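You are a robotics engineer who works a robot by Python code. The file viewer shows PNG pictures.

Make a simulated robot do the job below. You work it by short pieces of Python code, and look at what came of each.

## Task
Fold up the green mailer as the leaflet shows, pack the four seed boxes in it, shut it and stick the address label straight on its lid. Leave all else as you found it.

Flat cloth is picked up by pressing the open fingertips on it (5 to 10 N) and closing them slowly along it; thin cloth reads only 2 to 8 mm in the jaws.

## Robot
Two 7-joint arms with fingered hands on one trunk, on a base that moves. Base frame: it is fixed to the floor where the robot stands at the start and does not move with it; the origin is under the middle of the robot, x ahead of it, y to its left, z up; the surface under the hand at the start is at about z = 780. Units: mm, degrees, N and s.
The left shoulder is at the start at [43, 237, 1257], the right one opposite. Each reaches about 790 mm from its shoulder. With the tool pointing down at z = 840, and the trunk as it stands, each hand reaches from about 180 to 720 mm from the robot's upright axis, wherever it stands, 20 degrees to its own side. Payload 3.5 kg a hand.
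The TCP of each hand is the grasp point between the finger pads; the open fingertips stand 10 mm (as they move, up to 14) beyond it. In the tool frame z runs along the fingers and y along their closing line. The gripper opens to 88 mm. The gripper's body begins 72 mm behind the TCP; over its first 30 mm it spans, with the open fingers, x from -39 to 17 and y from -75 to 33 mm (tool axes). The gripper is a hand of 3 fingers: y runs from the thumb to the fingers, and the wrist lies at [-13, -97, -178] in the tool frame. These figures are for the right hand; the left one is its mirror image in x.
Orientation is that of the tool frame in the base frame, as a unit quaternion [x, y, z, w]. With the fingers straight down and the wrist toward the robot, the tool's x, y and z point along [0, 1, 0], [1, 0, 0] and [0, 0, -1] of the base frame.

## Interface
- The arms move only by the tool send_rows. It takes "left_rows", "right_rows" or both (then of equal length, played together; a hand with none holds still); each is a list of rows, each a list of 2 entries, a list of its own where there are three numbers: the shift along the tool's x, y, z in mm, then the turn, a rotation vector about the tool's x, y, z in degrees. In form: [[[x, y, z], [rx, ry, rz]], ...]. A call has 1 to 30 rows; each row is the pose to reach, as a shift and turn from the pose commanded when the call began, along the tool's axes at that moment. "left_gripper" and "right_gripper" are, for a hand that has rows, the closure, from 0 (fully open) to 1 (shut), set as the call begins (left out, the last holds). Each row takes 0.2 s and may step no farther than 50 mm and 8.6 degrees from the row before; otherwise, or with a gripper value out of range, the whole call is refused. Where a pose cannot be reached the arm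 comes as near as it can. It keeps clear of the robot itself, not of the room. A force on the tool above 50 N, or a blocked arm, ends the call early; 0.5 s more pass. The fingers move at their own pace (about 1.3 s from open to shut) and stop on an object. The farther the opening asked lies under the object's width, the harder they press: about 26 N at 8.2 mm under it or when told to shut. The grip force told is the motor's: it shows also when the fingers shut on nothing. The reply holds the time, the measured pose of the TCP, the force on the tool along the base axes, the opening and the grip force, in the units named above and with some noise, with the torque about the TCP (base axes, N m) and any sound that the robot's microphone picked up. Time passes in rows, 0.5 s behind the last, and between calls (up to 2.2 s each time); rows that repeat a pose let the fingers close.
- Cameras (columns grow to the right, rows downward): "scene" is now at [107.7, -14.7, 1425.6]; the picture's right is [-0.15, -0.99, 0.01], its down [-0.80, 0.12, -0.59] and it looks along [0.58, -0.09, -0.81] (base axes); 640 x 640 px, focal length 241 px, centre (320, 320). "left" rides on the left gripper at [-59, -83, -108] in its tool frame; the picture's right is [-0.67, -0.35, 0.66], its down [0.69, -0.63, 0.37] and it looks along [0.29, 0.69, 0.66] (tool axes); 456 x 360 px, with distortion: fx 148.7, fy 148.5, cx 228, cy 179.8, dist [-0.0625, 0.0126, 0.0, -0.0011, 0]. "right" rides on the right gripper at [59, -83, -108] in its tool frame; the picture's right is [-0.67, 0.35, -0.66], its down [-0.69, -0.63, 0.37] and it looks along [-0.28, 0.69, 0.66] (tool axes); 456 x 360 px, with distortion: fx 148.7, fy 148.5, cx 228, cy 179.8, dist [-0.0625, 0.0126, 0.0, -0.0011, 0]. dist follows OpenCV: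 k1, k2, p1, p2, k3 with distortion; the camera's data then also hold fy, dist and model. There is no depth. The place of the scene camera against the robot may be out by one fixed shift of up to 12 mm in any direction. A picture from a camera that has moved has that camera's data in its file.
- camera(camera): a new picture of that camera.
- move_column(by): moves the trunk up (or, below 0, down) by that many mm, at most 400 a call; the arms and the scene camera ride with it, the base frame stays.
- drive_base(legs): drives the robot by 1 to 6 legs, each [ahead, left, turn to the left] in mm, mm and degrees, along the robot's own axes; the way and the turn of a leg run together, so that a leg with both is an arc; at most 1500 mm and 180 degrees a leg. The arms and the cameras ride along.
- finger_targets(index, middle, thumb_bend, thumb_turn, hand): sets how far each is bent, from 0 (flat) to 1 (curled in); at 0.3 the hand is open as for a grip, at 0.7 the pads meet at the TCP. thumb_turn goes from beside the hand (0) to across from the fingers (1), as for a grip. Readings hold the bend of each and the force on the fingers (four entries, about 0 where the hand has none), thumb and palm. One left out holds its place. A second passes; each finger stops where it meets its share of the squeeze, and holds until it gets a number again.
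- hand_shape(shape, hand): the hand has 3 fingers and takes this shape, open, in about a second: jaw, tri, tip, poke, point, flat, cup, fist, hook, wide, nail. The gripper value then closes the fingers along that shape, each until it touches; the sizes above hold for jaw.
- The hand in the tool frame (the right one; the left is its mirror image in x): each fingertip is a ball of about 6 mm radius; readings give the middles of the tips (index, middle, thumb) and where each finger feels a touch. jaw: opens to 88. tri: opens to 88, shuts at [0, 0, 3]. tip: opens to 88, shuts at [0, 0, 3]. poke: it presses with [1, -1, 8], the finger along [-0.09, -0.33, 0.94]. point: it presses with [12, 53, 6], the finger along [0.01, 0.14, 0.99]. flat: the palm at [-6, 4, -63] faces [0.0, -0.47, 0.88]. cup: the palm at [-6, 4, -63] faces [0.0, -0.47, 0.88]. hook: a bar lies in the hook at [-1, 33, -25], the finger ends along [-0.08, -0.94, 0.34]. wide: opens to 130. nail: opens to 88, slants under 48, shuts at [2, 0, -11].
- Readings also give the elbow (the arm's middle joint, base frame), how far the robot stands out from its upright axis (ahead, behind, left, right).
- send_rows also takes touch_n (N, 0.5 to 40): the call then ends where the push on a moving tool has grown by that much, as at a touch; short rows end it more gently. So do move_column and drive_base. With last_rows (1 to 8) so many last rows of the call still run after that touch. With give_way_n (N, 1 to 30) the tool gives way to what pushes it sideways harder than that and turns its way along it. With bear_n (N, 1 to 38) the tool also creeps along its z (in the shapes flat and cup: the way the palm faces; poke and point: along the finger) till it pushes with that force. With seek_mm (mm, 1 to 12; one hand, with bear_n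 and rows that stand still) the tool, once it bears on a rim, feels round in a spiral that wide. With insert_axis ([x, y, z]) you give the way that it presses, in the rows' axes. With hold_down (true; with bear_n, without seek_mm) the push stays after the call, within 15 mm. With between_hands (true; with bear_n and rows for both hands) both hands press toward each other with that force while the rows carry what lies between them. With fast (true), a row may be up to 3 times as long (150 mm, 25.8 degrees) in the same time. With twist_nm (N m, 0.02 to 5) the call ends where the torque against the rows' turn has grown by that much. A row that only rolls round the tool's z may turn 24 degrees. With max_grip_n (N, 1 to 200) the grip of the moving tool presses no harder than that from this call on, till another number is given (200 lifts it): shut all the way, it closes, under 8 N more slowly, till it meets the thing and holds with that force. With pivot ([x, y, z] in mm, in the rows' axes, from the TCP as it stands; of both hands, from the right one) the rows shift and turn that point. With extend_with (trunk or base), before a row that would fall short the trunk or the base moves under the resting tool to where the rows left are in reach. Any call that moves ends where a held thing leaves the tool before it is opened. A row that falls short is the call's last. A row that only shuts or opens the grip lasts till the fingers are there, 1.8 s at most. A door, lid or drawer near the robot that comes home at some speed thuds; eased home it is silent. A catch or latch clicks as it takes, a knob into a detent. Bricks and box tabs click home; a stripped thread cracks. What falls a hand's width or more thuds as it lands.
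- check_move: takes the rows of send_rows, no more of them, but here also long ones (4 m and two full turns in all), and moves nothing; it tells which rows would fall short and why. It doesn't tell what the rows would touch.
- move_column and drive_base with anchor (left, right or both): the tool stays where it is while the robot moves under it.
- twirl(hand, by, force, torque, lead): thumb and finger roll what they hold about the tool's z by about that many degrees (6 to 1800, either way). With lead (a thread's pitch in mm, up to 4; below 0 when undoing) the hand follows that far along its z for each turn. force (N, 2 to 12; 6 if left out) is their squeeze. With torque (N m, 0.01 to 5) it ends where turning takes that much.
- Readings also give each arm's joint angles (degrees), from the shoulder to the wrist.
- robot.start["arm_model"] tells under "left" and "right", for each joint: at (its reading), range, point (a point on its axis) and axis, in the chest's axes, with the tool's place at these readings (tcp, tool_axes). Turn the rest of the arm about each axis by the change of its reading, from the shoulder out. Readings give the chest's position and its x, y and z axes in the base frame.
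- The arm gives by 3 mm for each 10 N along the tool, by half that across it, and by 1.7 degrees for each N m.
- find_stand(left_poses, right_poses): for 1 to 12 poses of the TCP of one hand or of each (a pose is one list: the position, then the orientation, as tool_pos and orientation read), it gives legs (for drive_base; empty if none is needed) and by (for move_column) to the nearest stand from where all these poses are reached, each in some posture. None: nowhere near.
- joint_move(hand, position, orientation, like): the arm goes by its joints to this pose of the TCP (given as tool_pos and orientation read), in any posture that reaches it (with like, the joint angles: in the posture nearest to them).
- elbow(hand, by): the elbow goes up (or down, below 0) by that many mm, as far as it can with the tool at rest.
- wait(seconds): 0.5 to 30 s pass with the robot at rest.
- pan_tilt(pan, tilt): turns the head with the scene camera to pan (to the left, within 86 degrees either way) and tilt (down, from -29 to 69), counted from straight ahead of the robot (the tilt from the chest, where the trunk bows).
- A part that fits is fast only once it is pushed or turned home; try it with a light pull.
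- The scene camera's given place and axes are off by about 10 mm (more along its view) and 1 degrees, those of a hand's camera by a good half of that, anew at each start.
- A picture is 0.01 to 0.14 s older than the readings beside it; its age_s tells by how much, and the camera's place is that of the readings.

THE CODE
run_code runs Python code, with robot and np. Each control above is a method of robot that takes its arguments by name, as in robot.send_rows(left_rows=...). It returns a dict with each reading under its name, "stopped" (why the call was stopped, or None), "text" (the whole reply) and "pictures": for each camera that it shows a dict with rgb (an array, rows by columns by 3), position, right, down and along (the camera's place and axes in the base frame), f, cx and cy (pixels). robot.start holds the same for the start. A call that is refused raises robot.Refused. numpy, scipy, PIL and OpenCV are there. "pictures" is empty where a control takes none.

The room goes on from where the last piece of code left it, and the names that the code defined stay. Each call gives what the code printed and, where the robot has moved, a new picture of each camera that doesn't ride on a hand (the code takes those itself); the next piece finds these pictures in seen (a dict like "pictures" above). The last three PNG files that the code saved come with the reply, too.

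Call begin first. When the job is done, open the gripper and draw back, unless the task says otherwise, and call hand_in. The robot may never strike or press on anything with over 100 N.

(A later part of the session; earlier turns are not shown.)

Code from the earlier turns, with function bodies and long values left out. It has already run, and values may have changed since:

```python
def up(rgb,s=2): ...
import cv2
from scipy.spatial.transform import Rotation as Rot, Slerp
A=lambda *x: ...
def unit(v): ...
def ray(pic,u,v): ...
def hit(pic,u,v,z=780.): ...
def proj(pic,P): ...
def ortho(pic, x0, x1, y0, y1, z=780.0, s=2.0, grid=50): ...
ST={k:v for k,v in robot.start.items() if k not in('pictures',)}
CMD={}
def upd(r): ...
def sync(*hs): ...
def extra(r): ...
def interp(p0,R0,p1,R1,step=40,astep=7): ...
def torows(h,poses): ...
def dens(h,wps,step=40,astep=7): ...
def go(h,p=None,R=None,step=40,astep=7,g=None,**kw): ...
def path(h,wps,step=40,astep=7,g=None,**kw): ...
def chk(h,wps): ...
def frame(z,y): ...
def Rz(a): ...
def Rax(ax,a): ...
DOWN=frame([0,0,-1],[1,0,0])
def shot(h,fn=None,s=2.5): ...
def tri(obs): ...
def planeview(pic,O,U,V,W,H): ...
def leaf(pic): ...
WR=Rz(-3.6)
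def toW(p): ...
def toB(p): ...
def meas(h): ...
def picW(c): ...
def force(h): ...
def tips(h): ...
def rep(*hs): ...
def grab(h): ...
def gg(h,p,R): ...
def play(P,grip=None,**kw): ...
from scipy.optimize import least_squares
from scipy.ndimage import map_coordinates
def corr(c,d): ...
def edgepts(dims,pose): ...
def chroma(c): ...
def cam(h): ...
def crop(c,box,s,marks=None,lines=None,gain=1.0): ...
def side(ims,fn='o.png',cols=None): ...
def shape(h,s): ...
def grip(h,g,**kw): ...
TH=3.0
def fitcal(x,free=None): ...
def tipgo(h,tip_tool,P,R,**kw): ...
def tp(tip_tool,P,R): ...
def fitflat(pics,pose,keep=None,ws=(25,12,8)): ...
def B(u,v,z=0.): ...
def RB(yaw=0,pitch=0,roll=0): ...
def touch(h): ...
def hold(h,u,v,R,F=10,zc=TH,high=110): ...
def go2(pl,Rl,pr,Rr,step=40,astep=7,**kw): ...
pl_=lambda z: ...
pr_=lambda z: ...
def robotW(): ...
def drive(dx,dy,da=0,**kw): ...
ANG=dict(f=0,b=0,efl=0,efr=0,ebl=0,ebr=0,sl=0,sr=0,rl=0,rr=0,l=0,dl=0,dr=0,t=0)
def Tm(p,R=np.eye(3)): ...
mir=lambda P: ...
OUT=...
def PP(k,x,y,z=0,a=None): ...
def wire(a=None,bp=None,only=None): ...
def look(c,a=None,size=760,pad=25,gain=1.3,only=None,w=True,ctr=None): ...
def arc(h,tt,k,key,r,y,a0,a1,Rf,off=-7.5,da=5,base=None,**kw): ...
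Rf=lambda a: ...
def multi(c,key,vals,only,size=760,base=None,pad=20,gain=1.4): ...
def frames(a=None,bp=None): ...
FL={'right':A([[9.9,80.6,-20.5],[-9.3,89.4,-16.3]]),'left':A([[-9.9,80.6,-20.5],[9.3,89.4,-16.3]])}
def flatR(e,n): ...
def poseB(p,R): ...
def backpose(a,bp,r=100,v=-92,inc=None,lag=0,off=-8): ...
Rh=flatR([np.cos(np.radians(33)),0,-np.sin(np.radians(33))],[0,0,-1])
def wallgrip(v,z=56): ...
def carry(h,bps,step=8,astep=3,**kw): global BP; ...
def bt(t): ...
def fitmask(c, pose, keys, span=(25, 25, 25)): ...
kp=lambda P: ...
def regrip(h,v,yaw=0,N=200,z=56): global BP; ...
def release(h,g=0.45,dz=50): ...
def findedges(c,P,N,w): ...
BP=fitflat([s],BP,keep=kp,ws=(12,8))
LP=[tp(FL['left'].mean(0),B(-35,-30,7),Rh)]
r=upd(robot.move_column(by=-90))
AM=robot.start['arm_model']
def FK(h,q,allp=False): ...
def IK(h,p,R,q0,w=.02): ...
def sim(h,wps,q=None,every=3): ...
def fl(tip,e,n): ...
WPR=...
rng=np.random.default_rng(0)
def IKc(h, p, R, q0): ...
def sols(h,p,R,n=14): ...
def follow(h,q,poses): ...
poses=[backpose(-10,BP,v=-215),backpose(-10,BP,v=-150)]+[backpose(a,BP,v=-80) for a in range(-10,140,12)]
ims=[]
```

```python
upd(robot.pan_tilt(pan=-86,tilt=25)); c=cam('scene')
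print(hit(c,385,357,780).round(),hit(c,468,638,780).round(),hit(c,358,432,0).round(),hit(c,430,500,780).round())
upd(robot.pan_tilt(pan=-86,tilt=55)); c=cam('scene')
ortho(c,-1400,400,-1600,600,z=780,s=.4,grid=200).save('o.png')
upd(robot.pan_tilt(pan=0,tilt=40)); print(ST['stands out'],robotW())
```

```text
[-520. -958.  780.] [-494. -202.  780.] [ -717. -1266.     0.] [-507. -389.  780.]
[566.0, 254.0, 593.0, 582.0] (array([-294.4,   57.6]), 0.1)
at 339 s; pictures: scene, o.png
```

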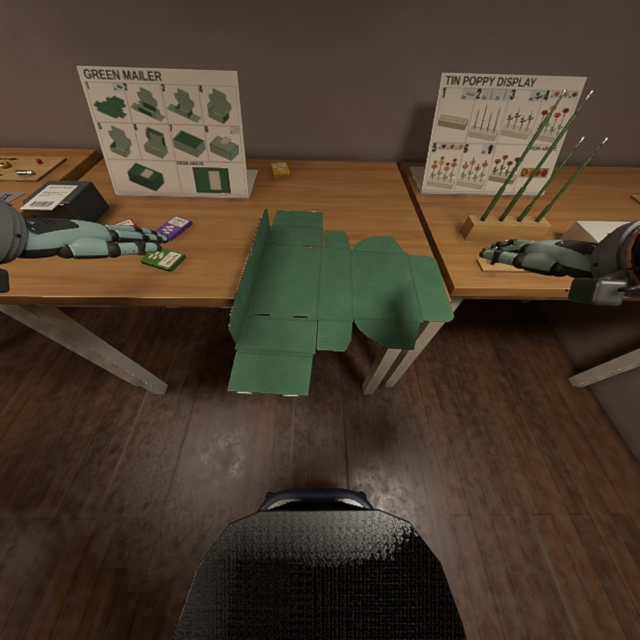

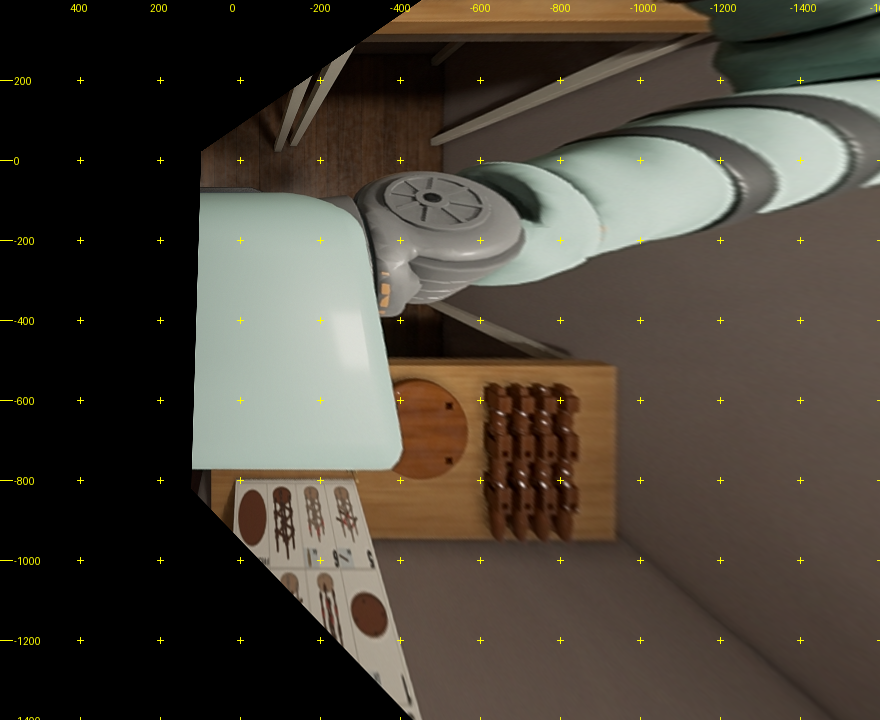

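```python
HP={'right':A([[10,81,-18],[-9,88,-14],[38,46,-38],[58,-84,-107],[-13,-97,-178],[-6,4,-63],[0,0,0]])}
HP['left']=HP['right']*[-1,1,1]
def jpath(h,qs,n=12):
    q=A(ST[h+'_joint angles']); out=[]
    for q1 in qs:
        for t in np.linspace(0,1,n+1)[1:]: out.append(FK(h,q+(A(q1)-q)*t))
        q=A(q1)
    return out
pre=backpose(-14,BP,v=-235)
qpre,e=IKc('right',*pre,[-1,5,-44,92,8,89,109]); print(qpre.round(),e,ST['right_joint angles'])
qmid=A(10,40,-15,115,40,-10,85)
JP=jpath('right',[qmid,qpre],8)
for p,R in JP: print(p.round(),'tip',(p+R@HP['right'][1]).round(),'cam',(p+R@HP['right'][3]).round(),'wrist',(p+R@HP['right'][4]).round())
```

```text
[ -2.   5. -48.  91.   7.  96. 107.] 0.0007877868081991886 [66.1, 95.4, -29.1, 139.5, 104.6, -95.6, 96.0]
[ 181. -163.  928.] tip [ 269. -172.  940.] cam [  96. -130. 1045.] wrist [  86. -215. 1100.]
[ 198. -130.  908.] tip [ 286. -141.  918.] cam [ 113. -123. 1028.] wrist [ 103. -217. 1065.]
[ 213. -105.  890.] tip [ 301. -118.  898.] cam [ 127. -122. 1009.] wrist [ 115. -221. 1025.]
[225. -88. 874.] tip [ 313. -106.  880.] cam [ 137. -125.  986.] wrist [ 122. -225.  982.]
[235. -81. 857.] tip [ 322. -106.  861.] cam [ 142. -133.  960.] wrist [ 122. -230.  937.]
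[241. -84. 838.] tip [ 325. -116.  839.] cam [ 141. -145.  929.] wrist [ 114. -234.  890.]
[242. -96. 816.] tip [ 322. -135.  814.] cam [ 133. -158.  894.] wrist [  99. -238.  842.]
[ 234. -113.  790.] tip [ 309. -161.  786.] cam [ 116. -171.  857.] wrist [  75. -240.  795.]
[220. -93. 787.] tip [ 296. -139.  773.] cam [ 101. -165.  837.] wrist [  62. -217.  759.]
[203. -77. 787.] tip [ 279. -119.  764.] cam [  83. -158.  816.] wrist [  45. -190.  728.]
[181. -65. 788.] tip [ 258. -100.  757.] cam [  61. -150.  795.] wrist [  25. -160.  700.]
[156. -55. 789.] tip [234. -82. 754.] cam [  36. -140.  773.] wrist [   3. -128.  678.]
[128. -48. 791.] tip [207. -66. 752.] cam [   9. -127.  751.] wrist [-21. -93. 660.]
[ 98. -44. 791.] tip [178. -51. 752.] cam [ -18. -111.  729.] wrist [-46. -56. 648.]
[ 66. -41. 789.] tip [148. -38. 753.] cam [-46. -92. 708.] wrist [-72. -19. 642.]
[ 34. -39. 784.] tip [118. -27. 754.] cam [-74. -68. 688.] wrist [-97.  19. 640.]
at 339 s; pictures: none, as the robot has not moved
```

```python
q1=A(15,60,-15,135,55,-45,85); q2=A(-18,30,-15,125,25,25,90); q3=A(-14,10,-35,104,10,80,105)
JP=jpath('right',[q1,q2,q3,qpre],4)
for p,R in JP: print(p.round(),'tip',(p+R@HP['right'][1]).round(),'thumb',(p+R@HP['right'][2]).round(),'cam',(p+R@HP['right'][3]).round(),'wrist',(p+R@HP['right'][4]).round())
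r=chk('right',JP)
```

```text
[ 172. -156.  905.] tip [ 261. -162.  917.] thumb [ 216. -124.  950.] cam [  86. -128. 1022.] wrist [  79. -213. 1077.]
[ 174. -121.  867.] tip [ 263. -127.  878.] thumb [218. -99. 919.] cam [  88. -122.  987.] wrist [  83. -217. 1021.]
[172. -99. 839.] tip [ 260. -110.  849.] thumb [215. -90. 895.] cam [  83. -124.  954.] wrist [  74. -224.  965.]
[167. -95. 816.] tip [ 253. -115.  827.] thumb [ 207. -101.  874.] cam [  70. -134.  920.] wrist [  53. -234.  911.]
[159. -84. 814.] tip [ 243. -114.  815.] thumb [ 198. -112.  865.] cam [  59. -146.  903.] wrist [  33. -236.  863.]
[148. -91. 814.] tip [ 228. -130.  806.] thumb [ 182. -137.  855.] cam [  39. -165.  882.] wrist [   4. -235.  818.]
[ 129. -112.  815.] tip [ 204. -158.  798.] thumb [ 155. -171.  843.] cam [   8. -185.  859.] wrist [ -32. -230.  778.]
[  99. -142.  814.] tip [ 167. -194.  789.] thumb [ 114. -210.  828.] cam [ -34. -204.  835.] wrist [ -74. -222.  744.]
[  88. -137.  813.] tip [ 157. -182.  778.] thumb [ 102. -206.  808.] cam [ -46. -198.  809.] wrist [ -81. -191.  714.]
[  73. -131.  809.] tip [ 144. -167.  769.] thumb [  87. -197.  788.] cam [ -61. -187.  781.] wrist [ -90. -154.  689.]
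[  54. -123.  803.] tip [ 128. -148.  760.] thumb [  70. -181.  767.] cam [ -77. -168.  752.] wrist [ -99. -112.  670.]
[  32. -112.  796.] tip [ 110. -126.  754.] thumb [  52. -159.  747.] cam [ -93. -142.  723.] wrist [-109.  -67.  657.]
[ 34. -94. 792.] tip [ 114. -101.  752.] thumb [  58. -136.  740.] cam [ -88. -123.  713.] wrist [-105.  -45.  652.]
[ 35. -76. 789.] tip [116. -76. 752.] thumb [  62. -113.  735.] cam [ -83. -105.  704.] wrist [-101.  -23.  647.]
[ 35. -57. 786.] tip [118. -51. 752.] thumb [ 66. -90. 732.] cam [-78. -86. 695.] wrist [-99.  -2. 644.]
[ 34. -39. 784.] tip [118. -27. 754.] thumb [ 69. -66. 729.] cam [-74. -68. 688.] wrist [-97.  19. 640.]
right hand would fall short: row 11, 12, 13, 14, 15, 16 (row 11: the arm would meet the robot's body; short by 9.0 mm and 7.0 degrees; no clear posture reaches the last pose from here; it does with the base -71.0 mm ahead and 71.0 to the left; it does with the tool turned by [-2.0, -14.0, -4.0] degrees about the base axes; with extend_with the robot looks for a place from which the rows are in reach)
right fingertips at the last pose, as now bent (base frame): [[106.0, -509.0, 746.0], [118.0, -492.0, 748.0], [69.0, -525.0, 726.0]]
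at 339 s; pictures: scene
```

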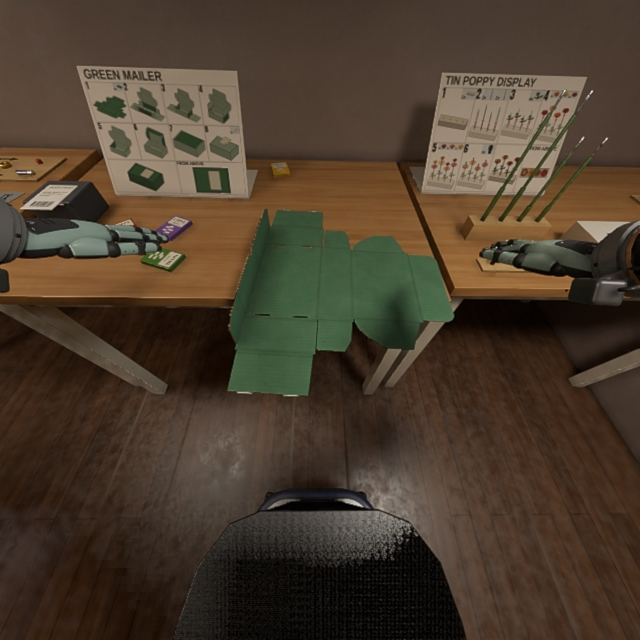

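```python
JQ=[(p+[-5,0,dz],R) for (p,R),dz in zip(JP[:10],[5,10,15,25,25,25,20,8,-3,-8])]
r=path('right',JQ,step=25,astep=6,touch_n=6) if False else path('right',JQ,step=25,astep=6)
rep('right')
go('left',[200,250,960],Rh)
drive(-30,125)
poses=[backpose(-14,BP,v=-215),backpose(-10,BP,v=-150)]+[backpose(a,BP,v=-80) for a in range(-10,140,12)]
r=chk('right',poses)
r=chk('left',[tp(FL['left'].mean(0),B(-35,-30,100),Rh),tp(FL['left'].mean(0),B(-35,-30,7),Rh)])
```

```text
t=346.1 stopped=None
 right p=[  69.1 -131.6  800.9] z=[0.46 0.43 0.78] y=[ 0.86 -0.42 -0.28] F=[ 0.4 -0.7  0.1] gap=0.0 grip=0.2 ff=[0.0, 0.1, 0.0, 0.1, 0.0, 0.0] J=[-15, 24, -28, 114, 22, 57, 92]
    tips=[[126.7, -179.8, 771.4], [140.0, -169.4, 757.3], [85.1, -195.7, 776.8]]
robot (array([-319.3,  184.7]), -0.1)
every row is in reach
right fingertips at the last pose, as now bent (base frame): [[283.0, -340.0, 875.0], [293.0, -352.0, 861.0], [259.0, -340.0, 912.0]]
every row is in reach
left fingertips at the last pose, as now bent (base frame): [[343.0, -320.0, 791.0], [351.0, -302.0, 785.0], [308.0, -342.0, 813.0]]
at 349 s; pictures: scene
```

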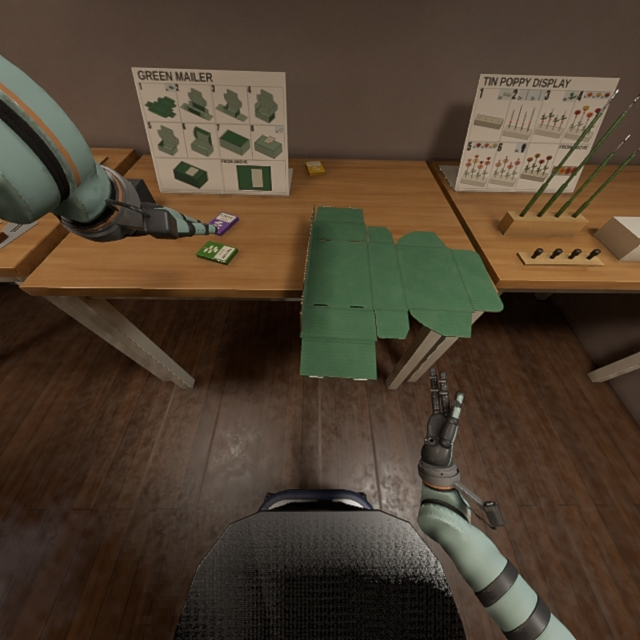

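```python
s=cam('scene'); BP=fitflat([s],BP,keep=kp,ws=(12,8))
def flathold(h,u,v,hd,slope,F=16,high=110,zc=TH):
    e=Rz(BP[2]+hd)@A(np.cos(np.radians(slope)),0,-np.sin(np.radians(slope)))
    R=flatR(e,[0,0,-1]); T=FL[h]
    d=R@(T[1]-T[0]); lat=unit(np.cross(e,[0,0,1])); R=Rax(e,np.degrees(np.arctan2(d[2],abs(d@lat)))*np.sign(d@lat)*1.0)@R
    d2=R@(T[1]-T[0])
    if abs(d2[2])>abs(d[2]): R=Rax(e,-2*np.degrees(np.arctan2(d[2],abs(d@lat)))*np.sign(d@lat))@R
    tm=T.mean(0)
    if high: path(h,[tp(tm,B(u,v,high),R)])
    path(h,[tp(tm,B(u,v,zc+16),R)],step=20)
    tipgo(h,tm,B(u,v,zc-3),R,step=2,touch_n=2.5)
    play({h:[CMD[h]]*8},bear_n=F,hold_down=True)
    print(tips(h).round(1).tolist(),force(h).round(1),ST[h+'_finger forces'])
flathold('left',-15,-42,90,16)
path('right',[backpose(-14,BP,v=-215),backpose(-10,BP,v=-150)],step=20)
path('right',[backpose(-9,BP,v=-80)],step=10,touch_n=3)
rep('right')
s=cam('scene'); c=cam('right')
side([look(s,size=760),up(c['rgb'],1.6)])
```

```text
pose [361.9 130.9 -93.5] n 55 med 0.46
   >> stopped in row 10 (left hand): the force on the tool changed by as much as was asked; the commanded pose now lies on the row's line, as far along as the tool got
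[[312.7, 140.0, 784.5], [324.4, 157.6, 785.0], [272.1, 119.9, 788.2]] [ 3.6 -0.7 15.4] [6.2, 7.0, 0.0, 0.1, 2.6, 0.0]
t=364.6 stopped=None
 right p=[188.4 -47.1 794.3] z=[ 0.22 -0.17  0.96] y=[ 0.97 -0.03 -0.22] F=[ 0.  -0.5 -0.1] gap=0.0 grip=0.1 ff=[0.0, 0.0, 0.1, 0.0, 0.1, 0.0] J=[19, 20, -31, 83, 30, 80, 123]
    tips=[[260.5, -55.9, 759.2], [272.3, -37.4, 759.4], [224.6, -75.6, 741.1]]
at 365 s; pictures: scene, o.png
```

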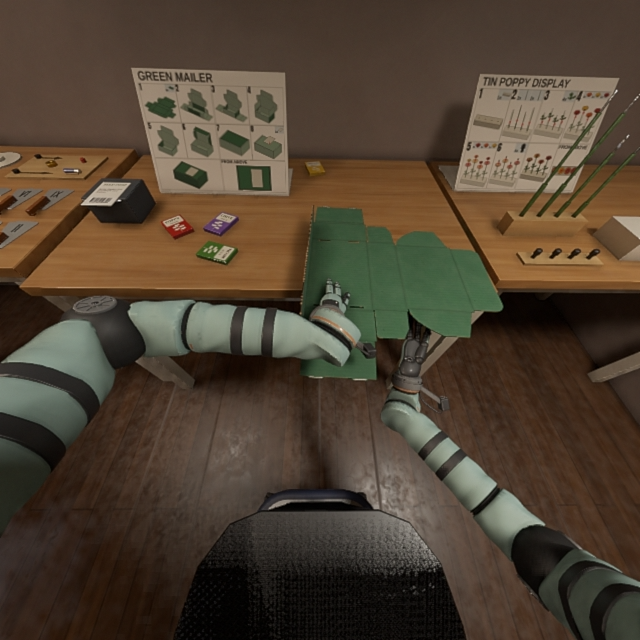

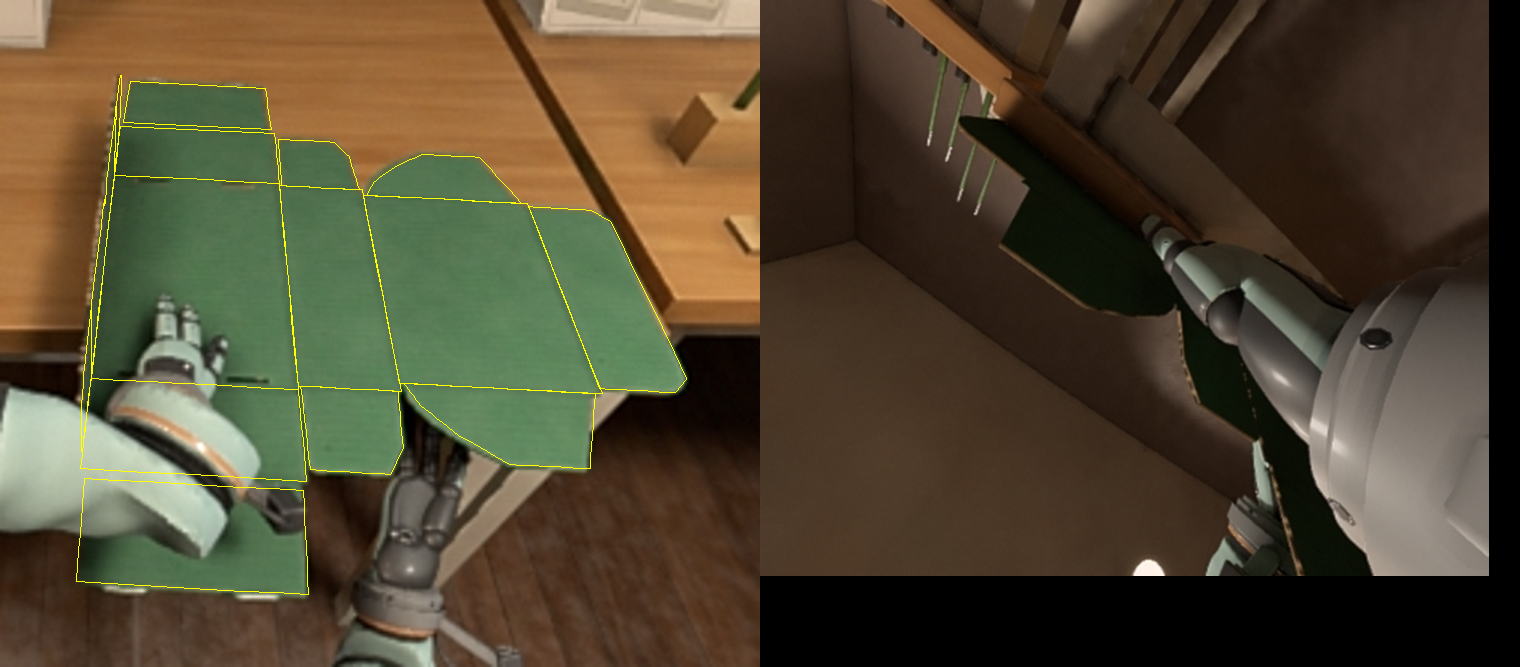

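```python
def bstep(a0,a1,da=3,**kw):
    n=int(np.ceil(abs(a1-a0)/da))
    r=path('right',[backpose(a,BP,v=-80,off=-7,**kw) for a in np.linspace(a0,a1,n+1)[1:]])
    print(a1,force('right').round(1),ST['right_finger forces'],[t and t[1] for t in touch('right')],'| L',force('left').round(1),tips('left')[:2,2].round(1))
    return r
for a0,a1 in((-9,8),(8,25),(25,48),(48,70)):
    r=bstep(a0,a1)
    if r.get('bad') or np.linalg.norm(force('right'))>8: break
s=cam('scene'); c=cam('left')
side([look(s,{'b':a1},size=760),look(c,{'b':a1},size=760)])
```

```text
!! right off by 3.2 [-2.4  0.5 -2. ]
8 [ 0.1 -0.3 -1.4] [0.8, 1.1, 0.1, 0.0, 0.0, 0.1] [[258.0, -58.8, 793.9], [267.7, -39.7, 790.2], None] | L [ 3.2 -0.5 15.8] [785.9 785.8]
25 [-0.1 -0.6 -3. ] [0.1, 3.2, 0.0, 0.0, 0.0, 0.1] [None, [273.7, -34.4, 819.3], None] | L [ 2.6 -0.  15.6] [785.9 785.2]
48 [-0.7 -1.9 -3.3] [0.0, 3.1, 0.0, 0.1, 0.0, 0.1] [None, [272.5, -10.2, 857.0], None] | L [ 1.4  0.8 16.3] [786.  785.4]
70 [ 0.3 -2.2 -2.4] [0.0, 2.6, 0.0, 0.0, 0.0, 0.0] [None, [274.6, 20.6, 878.1], None] | L [ 0.8  0.3 15.2] [786.  785.4]
at 372 s; pictures: scene, o.png
```

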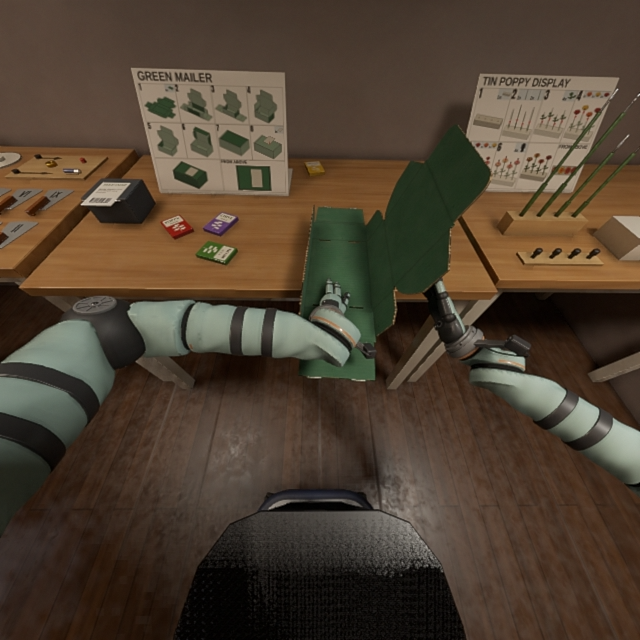

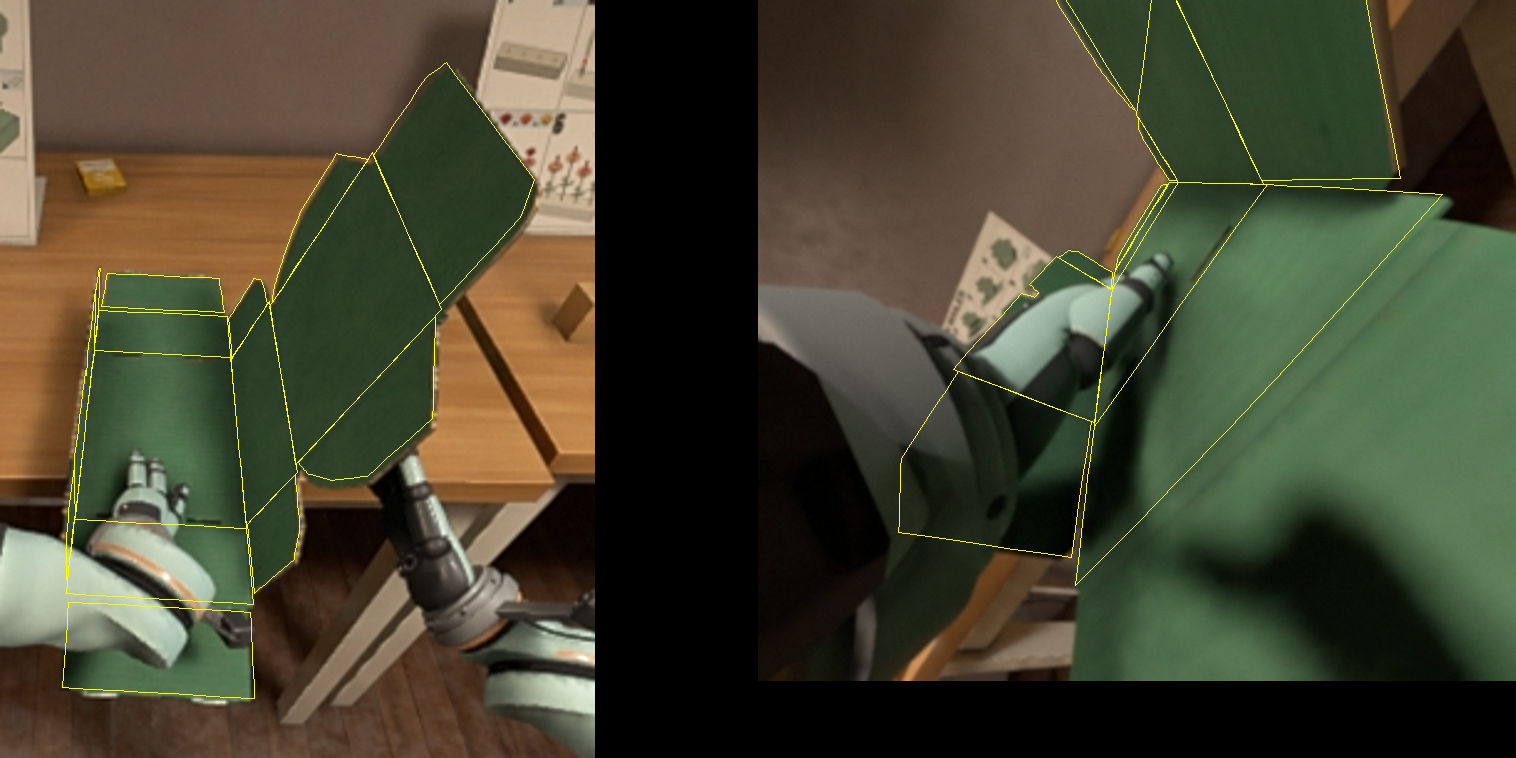

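```python
for a0,a1 in((70,90),(90,106),(106,120)):
    r=bstep(a0,a1)
    if r.get('bad') or np.linalg.norm(force('right'))>6: break
s=cam('scene'); c=cam('right')
side([look(s,{'b':a1},size=760),look(c,{'b':a1},size=760)])
```

```text
90 [-0.4 -1.8 -0.5] [0.0, 1.7, 0.0, 0.0, 0.0, 0.0] [None, [276.4, 55.0, 885.9], None] | L [ 2.1  0.3 15.5] [786.  785.4]
   !! right off by 3.2 [ 1.3 -1.7  2.4]
106 [-0.6 -2.5  0.8] [0.0, 1.9, 0.0, 0.0, 0.0, 0.0] [None, [280.4, 81.4, 883.4], None] | L [ 0.8  0.4 16.1] [786.  785.4]
120 [-0.  -0.9  2.4] [0.0, 1.9, 0.1, 0.0, 0.0, 0.0] [None, [281.9, 104.7, 874.8], None] | L [ 1.  -0.6 15.5] [786.  785.4]
at 377 s; pictures: scene, o.png
```

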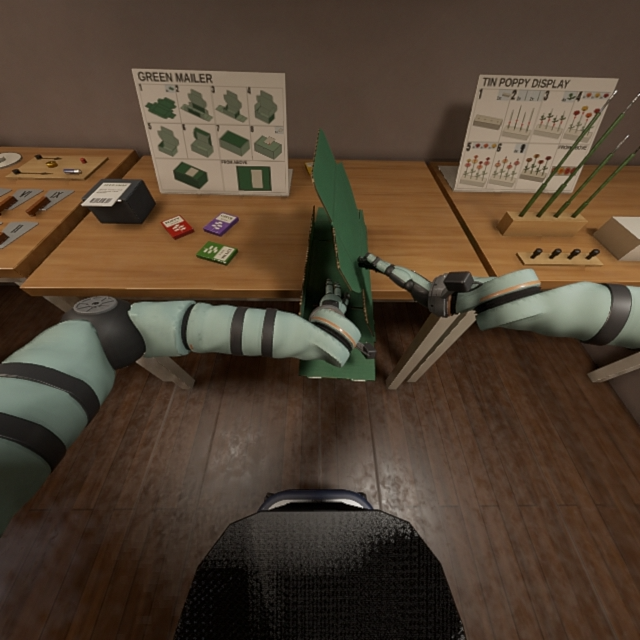

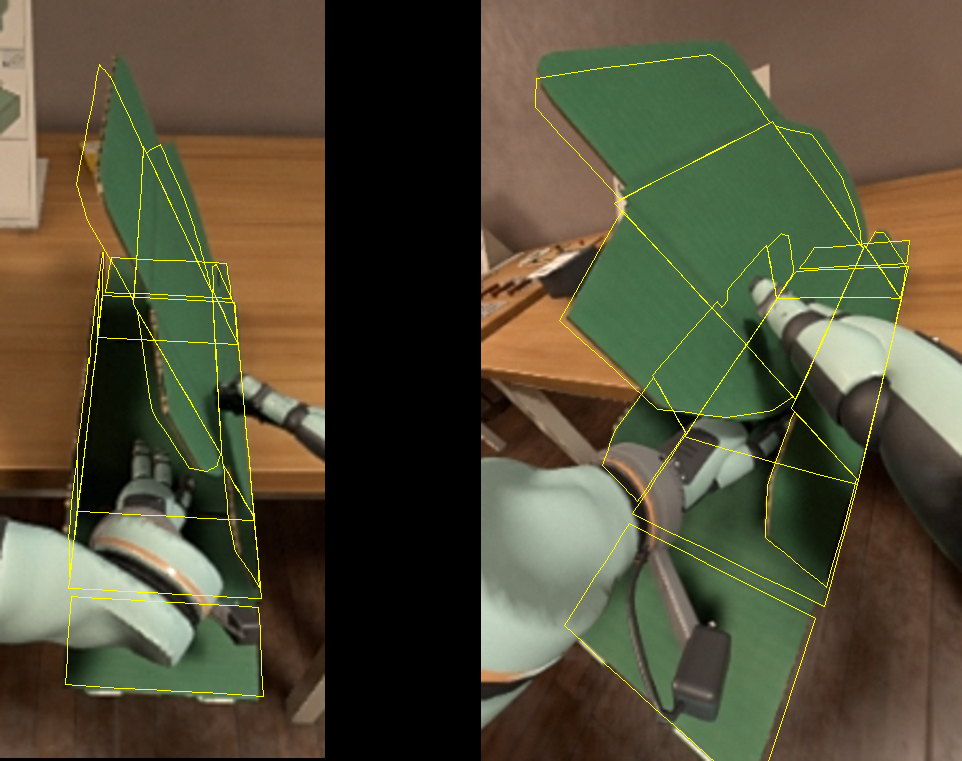

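```python
bstep(120,132,da=2)
s0=cam('scene')
bstep(132,66,da=5); sync('right')
upd(robot.wait(seconds=1))
s=cam('scene')
side([multi(s0,'b',[124,128,132],['t'],size=600),multi(s,'b',[80,85,90],['t'],size=600)])
```

```text
!! right off by 3.5 [ 1.5 -1.6  2.6]
132 [ 0.7 -1.6  2.1] [0.0, 1.9, 0.0, 0.1, 0.1, 0.0] [None, [282.1, 122.5, 863.8], None] | L [ 1.2  0.5 14.6] [786.2 785.4]
66 [0.3 0.2 0.7] [0.0, 0.0, 0.0, 0.0, 0.0, 0.0] [None, [273.9, 14.4, 877.1], None] | L [ 0.6  0.8 15.1] [785.7 785. ]
at 383 s; pictures: scene, o.png
```

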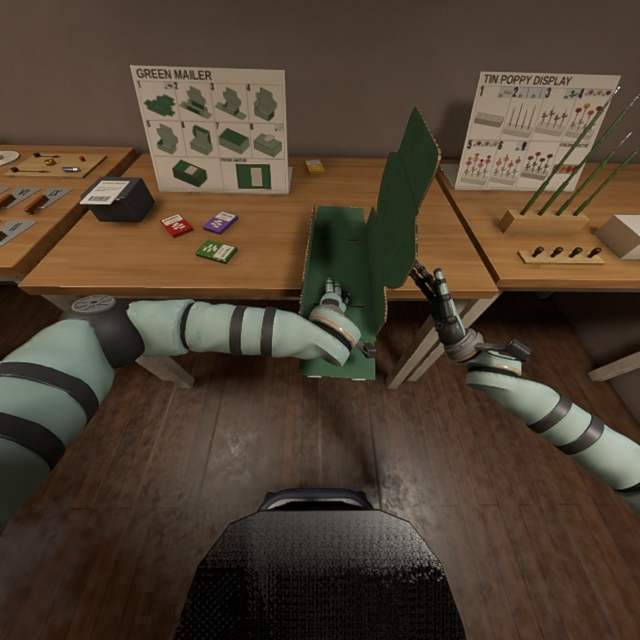

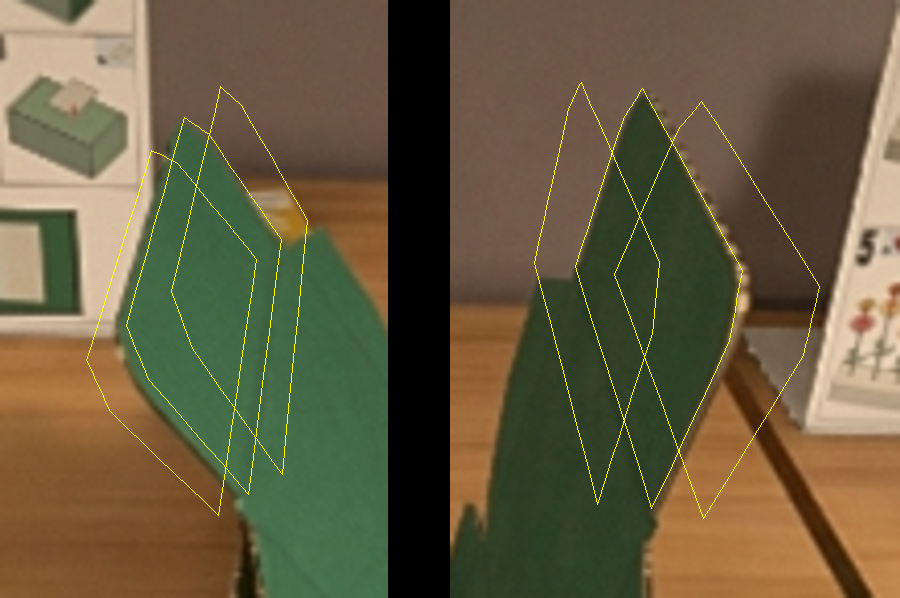

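```python
bstep(66,120,da=4); bstep(120,135,da=2)
bstep(135,70,da=5); sync('right')
go('right',CMD['right'][0]+[-40,-90,10],step=20)
s=cam('scene')
multi(s,'b',[85,88,91],['t'],size=500).save('o.png')
rep()
```

```text
120 [-0.9 -1.3  1.2] [0.0, 1.5, 0.0, 0.0, 0.1, 0.0] [None, [281.1, 105.8, 871.1], None] | L [ 1.3  0.5 18. ] [785.8 786. ]
135 [-0.2 -0.6  0.8] [0.0, 2.0, 0.1, 0.1, 0.1, 0.0] [None, [284.3, 126.1, 859.7], None] | L [-1.  -0.3 16.6] [786.2 785.4]
70 [ 0.  -0.2 -0.1] [0.1, 0.0, 0.1, 0.0, 0.0, 0.1] [None, [275.6, 21.6, 874.8], None] | L [-0.6 -0.5 16.7] [785.9 786.1]
t=393.8 stopped=None
 left p=[240.8 161.2 746.2] z=[ 0.26  0.08 -0.96] y=[ 0.96 -0.11  0.26] F=[ 0.2 -0.6 16.3] gap=80.7 grip=0.1 ff=[7.6, 8.9, 0.1, 0.0, 0.0, 0.0] J=[82, 28, -80, 100, 49, -104, 121]
    tips=[[310.8, 141.0, 785.5], [323.2, 160.0, 784.8], [273.8, 118.9, 793.8]]
 right p=[143.8 -52.8 897.7] z=[0.05 0.94 0.34] y=[ 1.   -0.05 -0.  ] F=[ 0.5  0.8 -0.2] gap=80.7 grip=0.1 ff=[0.0, 0.1, 0.1, 0.0, 0.1, 0.1] J=[8, 69, -19, 114, 20, 40, 120]
    tips=[[222.8, -80.1, 899.3], [232.1, -68.8, 883.8], [189.2, -103.1, 916.6]]
at 394 s; pictures: scene, o.png
```

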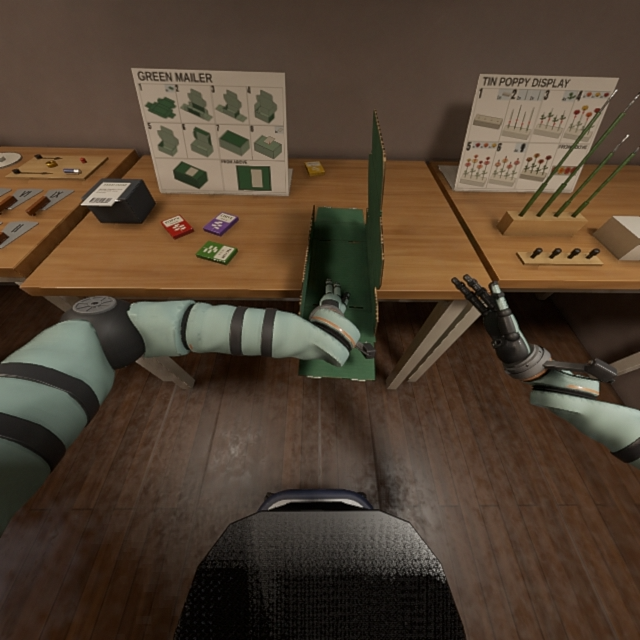

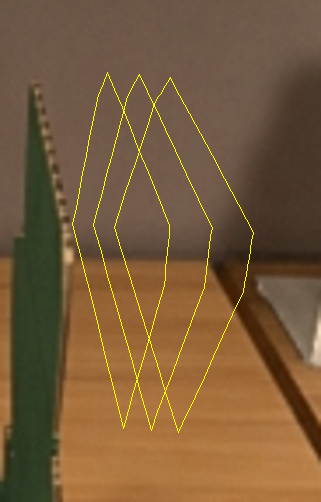

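```python
ANG['b']=96
sync()
go('left',CMD['left'][0]+[-10,-5,130],step=20); sync()
go('left',[170,330,930],Rz(-20)@Rax([0,1,0],-15)@DOWN)
r=chk('right',[([150,-130,930],Rz(20)@Rax([0,1,0],-15)@DOWN)])
go('right',[150,-130,930],Rz(20)@Rax([0,1,0],-15)@DOWN)
r=upd(robot.move_column(by=90)); extra(r); sync()
shape('left','jaw'); shape('right','jaw')
upd(robot.pan_tilt(pan=0,tilt=42))
rep()
```

```text
!! left off by 8.9 [ 4.7 -2.4 -7.2]
every row is in reach
right fingertips at the last pose, as now bent (base frame): [[210.0, -567.0, 972.0], [224.0, -583.0, 970.0], [168.0, -554.0, 981.0]]
t=405.8 stopped=None
 left p=[ 169.6  332.  1020.5] z=[ 0.24 -0.09 -0.97] y=[ 0.91 -0.33  0.26] F=[ 0.2  0.3 -0.4] gap=80.1 grip=0.0 ff=[0.0, 0.2, 0.1, 0.1, 0.1, 0.0] J=[66, 71, -47, 133, 71, -81, 84]
    tips=[[213.3, 310.7, 1031.8], [218.1, 323.9, 1030.6], [124.2, 348.2, 1006.5]]
 right p=[ 150.8 -130.4 1019.9] z=[ 0.24  0.09 -0.97] y=[0.91 0.33 0.25] F=[-0.5  0.8 -0.1] gap=81.0 grip=0.0 ff=[0.0, 0.1, 0.1, 0.1, 0.1, 0.1] J=[18, 103, -10, 127, 82, -40, 46]
    tips=[[194.6, -108.6, 1030.3], [199.8, -122.0, 1030.4], [106.0, -146.9, 1005.9]]
at 406 s; pictures: scene
```

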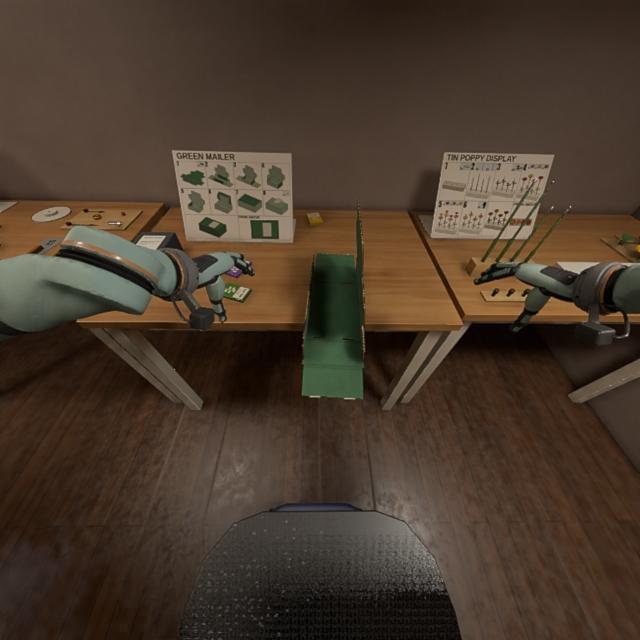

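```python
drive(105,-110)
upd(robot.pan_tilt(pan=0,tilt=46))
def samples():
    S=[]
    for k,P in OUT.items():
        P=np.array(P,float); area=np.sum(P[:,0]*np.roll(P[:,1],-1)-np.roll(P[:,0],-1)*P[:,1])
        for a,b in zip(P,np.roll(P,-1,0)):
            L=np.linalg.norm(b-a)
            if L<30: continue
            if k in('dl','dr') and L<50: continue
            t=(b-a)/L
            for q in np.linspace(7,L-7,max(2,int(L/9))):
                p=a+t*q
                if k in('rl','rr') and p[0]>70 and 22<abs(p[1])<60: continue
                S.append((k,p,t))
    return S
SAMP=samples()
def sil(c,a,bp,idx=None):
    F=frames(a,bp); S=SAMP if idx is None else [SAMP[i] for i in idx]
    P0=np.array([F[k][:3,:3]@[p[0],p[1],0]+F[k][:3,3] for k,p,t in S]); Nz=np.array([F[k][:3,2] for k,p,t in S]); T=np.array([F[k][:3,:3]@[t[0],t[1],0] for k,p,t in S])
    return P0,P0-TH*Nz,T
def maskof(c,a,bp,s=2):
    H,W=c['rgb'].shape[:2]; m=np.zeros((H*s,W*s),np.uint8); F=frames(a,bp)
    for k,P in list(OUT.items())+[('ml',[(0,-74),(7.5,-74),(7.5,74),(0,74)]),('mr',[(0,-74),(7.5,-74),(7.5,74),(0,74)])]:
        for z in(0,-TH):
            L=np.array([(F[k]@A(x,y,z,1))[:3] for x,y in P+P[:1]]); Q=np.concatenate([np.linspace(a_,b_,6) for a_,b_ in zip(L[:-1],L[1:])]); uv=proj(c,Q)
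            if uv.min()>-5e3 and np.abs(uv).max()<3000: cv2.fillPoly(m,[np.round(uv*s).astype(np.int32)],1)
    return cv2.morphologyEx(m,cv2.MORPH_CLOSE,np.ones((5,5),np.uint8))
def fit(pics,keys=(),pose=True,ws=(7,4,3),set_=True):
    global BP
    a=dict(ANG); bp=BP.copy(); keys=list(keys)
    for w in ws:
        OBS=[]
        for c in pics:
            f=np.asarray(c['rgb'],float); H,W=f.shape[:2]; m=maskof(c,a,bp); Pi,Po,T=sil(c,a,bp)
            ui=proj(c,Pi); uo=proj(c,Po); ut=proj(c,Pi+T)-ui; n=np.stack([ut[:,1],-ut[:,0]],1); n/=np.linalg.norm(n,axis=1,keepdims=True)+1e-9
            I=[];Nn=[];U=[];Wh=[]
            for i in range(len(Pi)):
                if ui[i].min()<w+4 or ui[i,0]>W-w-4 or ui[i,1]>H-w-4 or uo[i].min()<w+4 or uo[i,0]>W-w-4 or uo[i,1]>H-w-4: continue
                for sg in(1,-1):
                    nn=n[i]*sg; outer=(uo[i]-ui[i])@nn>0; u0=uo[i] if outer else ui[i]
                    q1=((u0+nn*1.8)*2).astype(int); q2=((u0+nn*w)*2).astype(int); q3=((u0-nn*3)*2).astype(int)
                    if m[q1[1],q1[0]] or m[q2[1],q2[0]] or not m[q3[1],q3[0]]: continue
                    ts=np.linspace(-w,w,41); uv=u0+ts[:,None]*nn
                    col=np.stack([map_coordinates(f[...,k],[uv[:,1]-.5,uv[:,0]-.5],order=1) for k in range(3)],1)
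                    x_=col[:4].mean(0); y_=col[-4:].mean(0)
                    if not(x_[1]>1.12*x_[0] and x_[1]>1.2*x_[2] and y_[0]>1.1*y_[1] and y_[0]>35): continue
                    d=y_-x_; s_=(col-x_)@d/(d@d); j=np.where((s_[:-1]<.5)&(s_[1:]>=.5))[0]
                    if len(j)==0: continue
                    j=j[-1]; t=(.5-s_[j])/(s_[j+1]-s_[j]); I.append(i); Nn.append(nn); U.append(uv[j]+t*(uv[j+1]-uv[j])); Wh.append(outer)
            if I: OBS.append((c,I,np.array(Nn),np.array(U),np.array(Wh)))
        if not OBS: print('fit: no edges'); return None
        x0=np.concatenate([bp if pose else [],[a[k] for k in keys]])
        def unpack(x): return {**a,**dict(zip(keys,x[3*pose:]))},(x[:3] if pose else bp)
        def res(x):
            aa,bb=unpack(x); out=[]
            for c,I,Nn,U,Wh in OBS:
                Pi,Po,_=sil(c,aa,bb,I); out.append(np.sum((proj(c,np.where(Wh[:,None],Po,Pi))-U)*Nn,1))
            return np.concatenate(out+[(x-x0)*.03])
        o=least_squares(res,x0,loss='soft_l1',f_scale=.5,max_nfev=20); a,bp=unpack(o.x); bp=A(bp)
    sd=np.sqrt(np.diag(np.linalg.inv(o.jac.T@o.jac)))*.7
    print('fit',bp.round(1),{k:round(float(a[k]),1) for k in keys},'sd',sd.round(1),'n',[len(o_[1]) for o_ in OBS],'med',np.median(np.abs(o.fun)).round(2))
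    if set_: BP=bp; ANG.update(a)
    return a,bp
s=cam('scene'); c=cam('left'); c2=cam('right')
fit([s,c,c2],['f','b'])
side([look(s),look(c)])
```

```text
robot (array([-213.4,   76.6]), 0.0)
fit [357.4 133.2 -93.4] {'f': 95.1, 'b': 98.1} sd [0.2 0.2 0.1 0.3 0.1] n [171, 167, 96] med 0.33
at 412 s; pictures: scene, o.png
```

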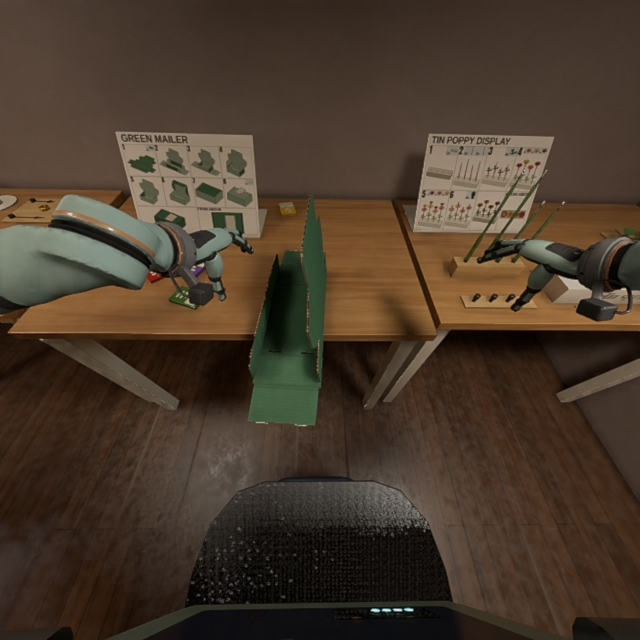

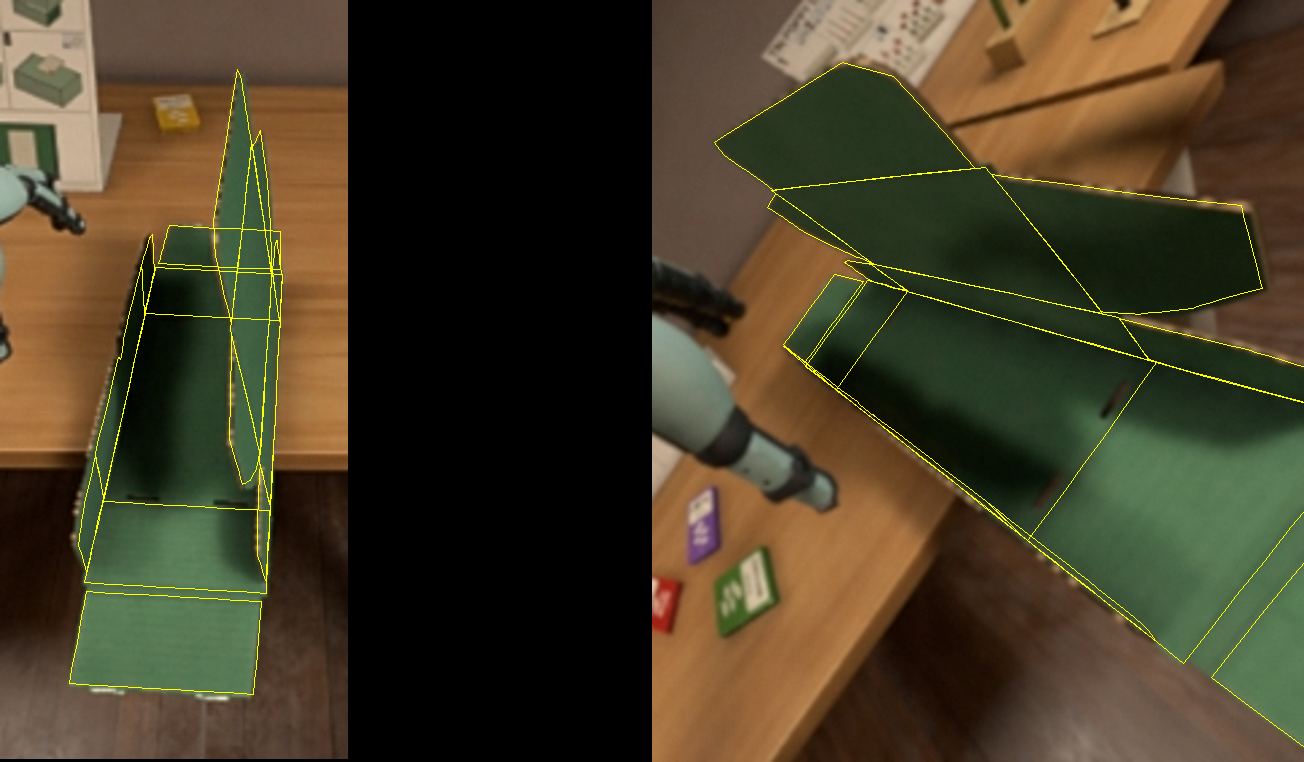

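```python
grip('left',0.45)
ANG['f']=93
regrip('left',-38,z=58)
print(ST['left_finger forces'],force('left').round(1))
b0=BP.copy(); b1=A(375,85,-45)
carry('left',[b0+(b1-b0)*t for t in np.linspace(0,1,17)[1:]],astep=3.1)
BP=BP+[0,0,-5]
s=cam('scene'); c=cam('right'); fit([s,c],ws=(14,9,5,3))
look(s,size=600).save('o.png')
```

```text
[17.0, 8.5, 0.1, 0.0, 25.3, 0.1] [ 0.  -0.2 -0.7]
fit [369.9  79.1 -49. ] {} sd [0.4 0.3 0.1] n [110, 108] med 0.5
at 427 s; pictures: scene, o.png
```

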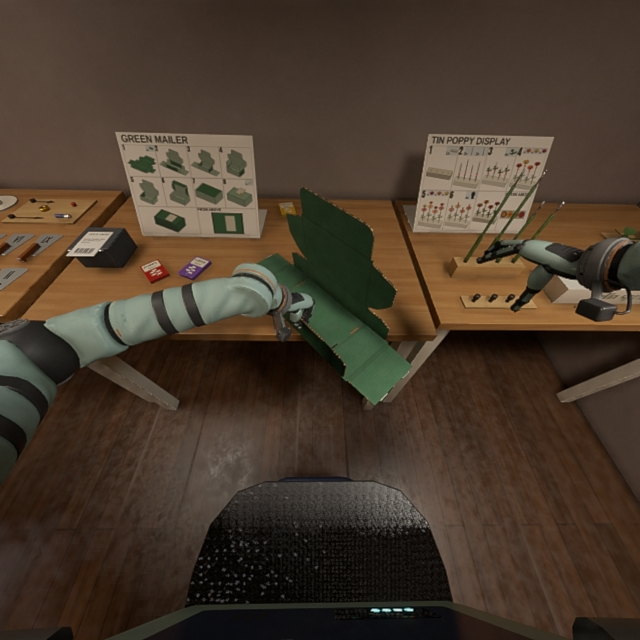

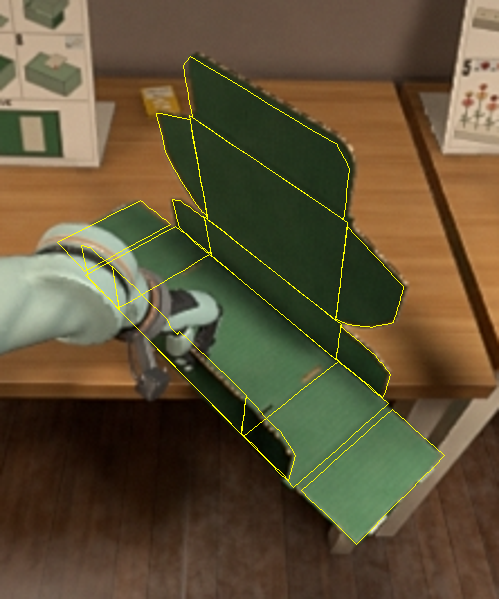

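```python
b0=BP.copy(); b1=A(343,50,1)
W=[b0+(b1-b0)*[t**2,t,t] for t in np.linspace(0,1,18)[1:]]
carry('left',W,astep=3.1)
rep('left')
s=cam('scene'); c=cam('right'); fit([s,c],ws=(12,8,5,3))
release('left',dz=70)
s=cam('scene'); c=cam('right'); c2=cam('left'); fit([s,c,c2],['f','b'])
side([look(s,size=700),look(c,size=700)])
```

```text
t=432.8 stopped=None
 left p=[270.1  10.3 837.4] z=[ 0.01  0.   -1.  ] y=[1.   0.09 0.01] F=[ 0.7 -1.4  0.8] gap=0.0 grip=26.3 ff=[16.1, 9.9, 0.0, 0.0, 26.0, 0.0] J=[65, 13, -63, 93, 59, -119, 123]
    tips=[[271.4, 4.8, 834.9], [271.0, 19.6, 834.8], [261.2, 8.6, 835.4]]
fit [344.4  51.    0.7] {} sd [0.5 0.3 0.1] n [85, 85] med 0.61
fit [342.8  51.6   1. ] {'f': 119.6, 'b': 96.2} sd [0.2 0.2 0.1 4.8 0.1] n [98, 145, 147] med 0.34
at 439 s; pictures: scene, o.png
```

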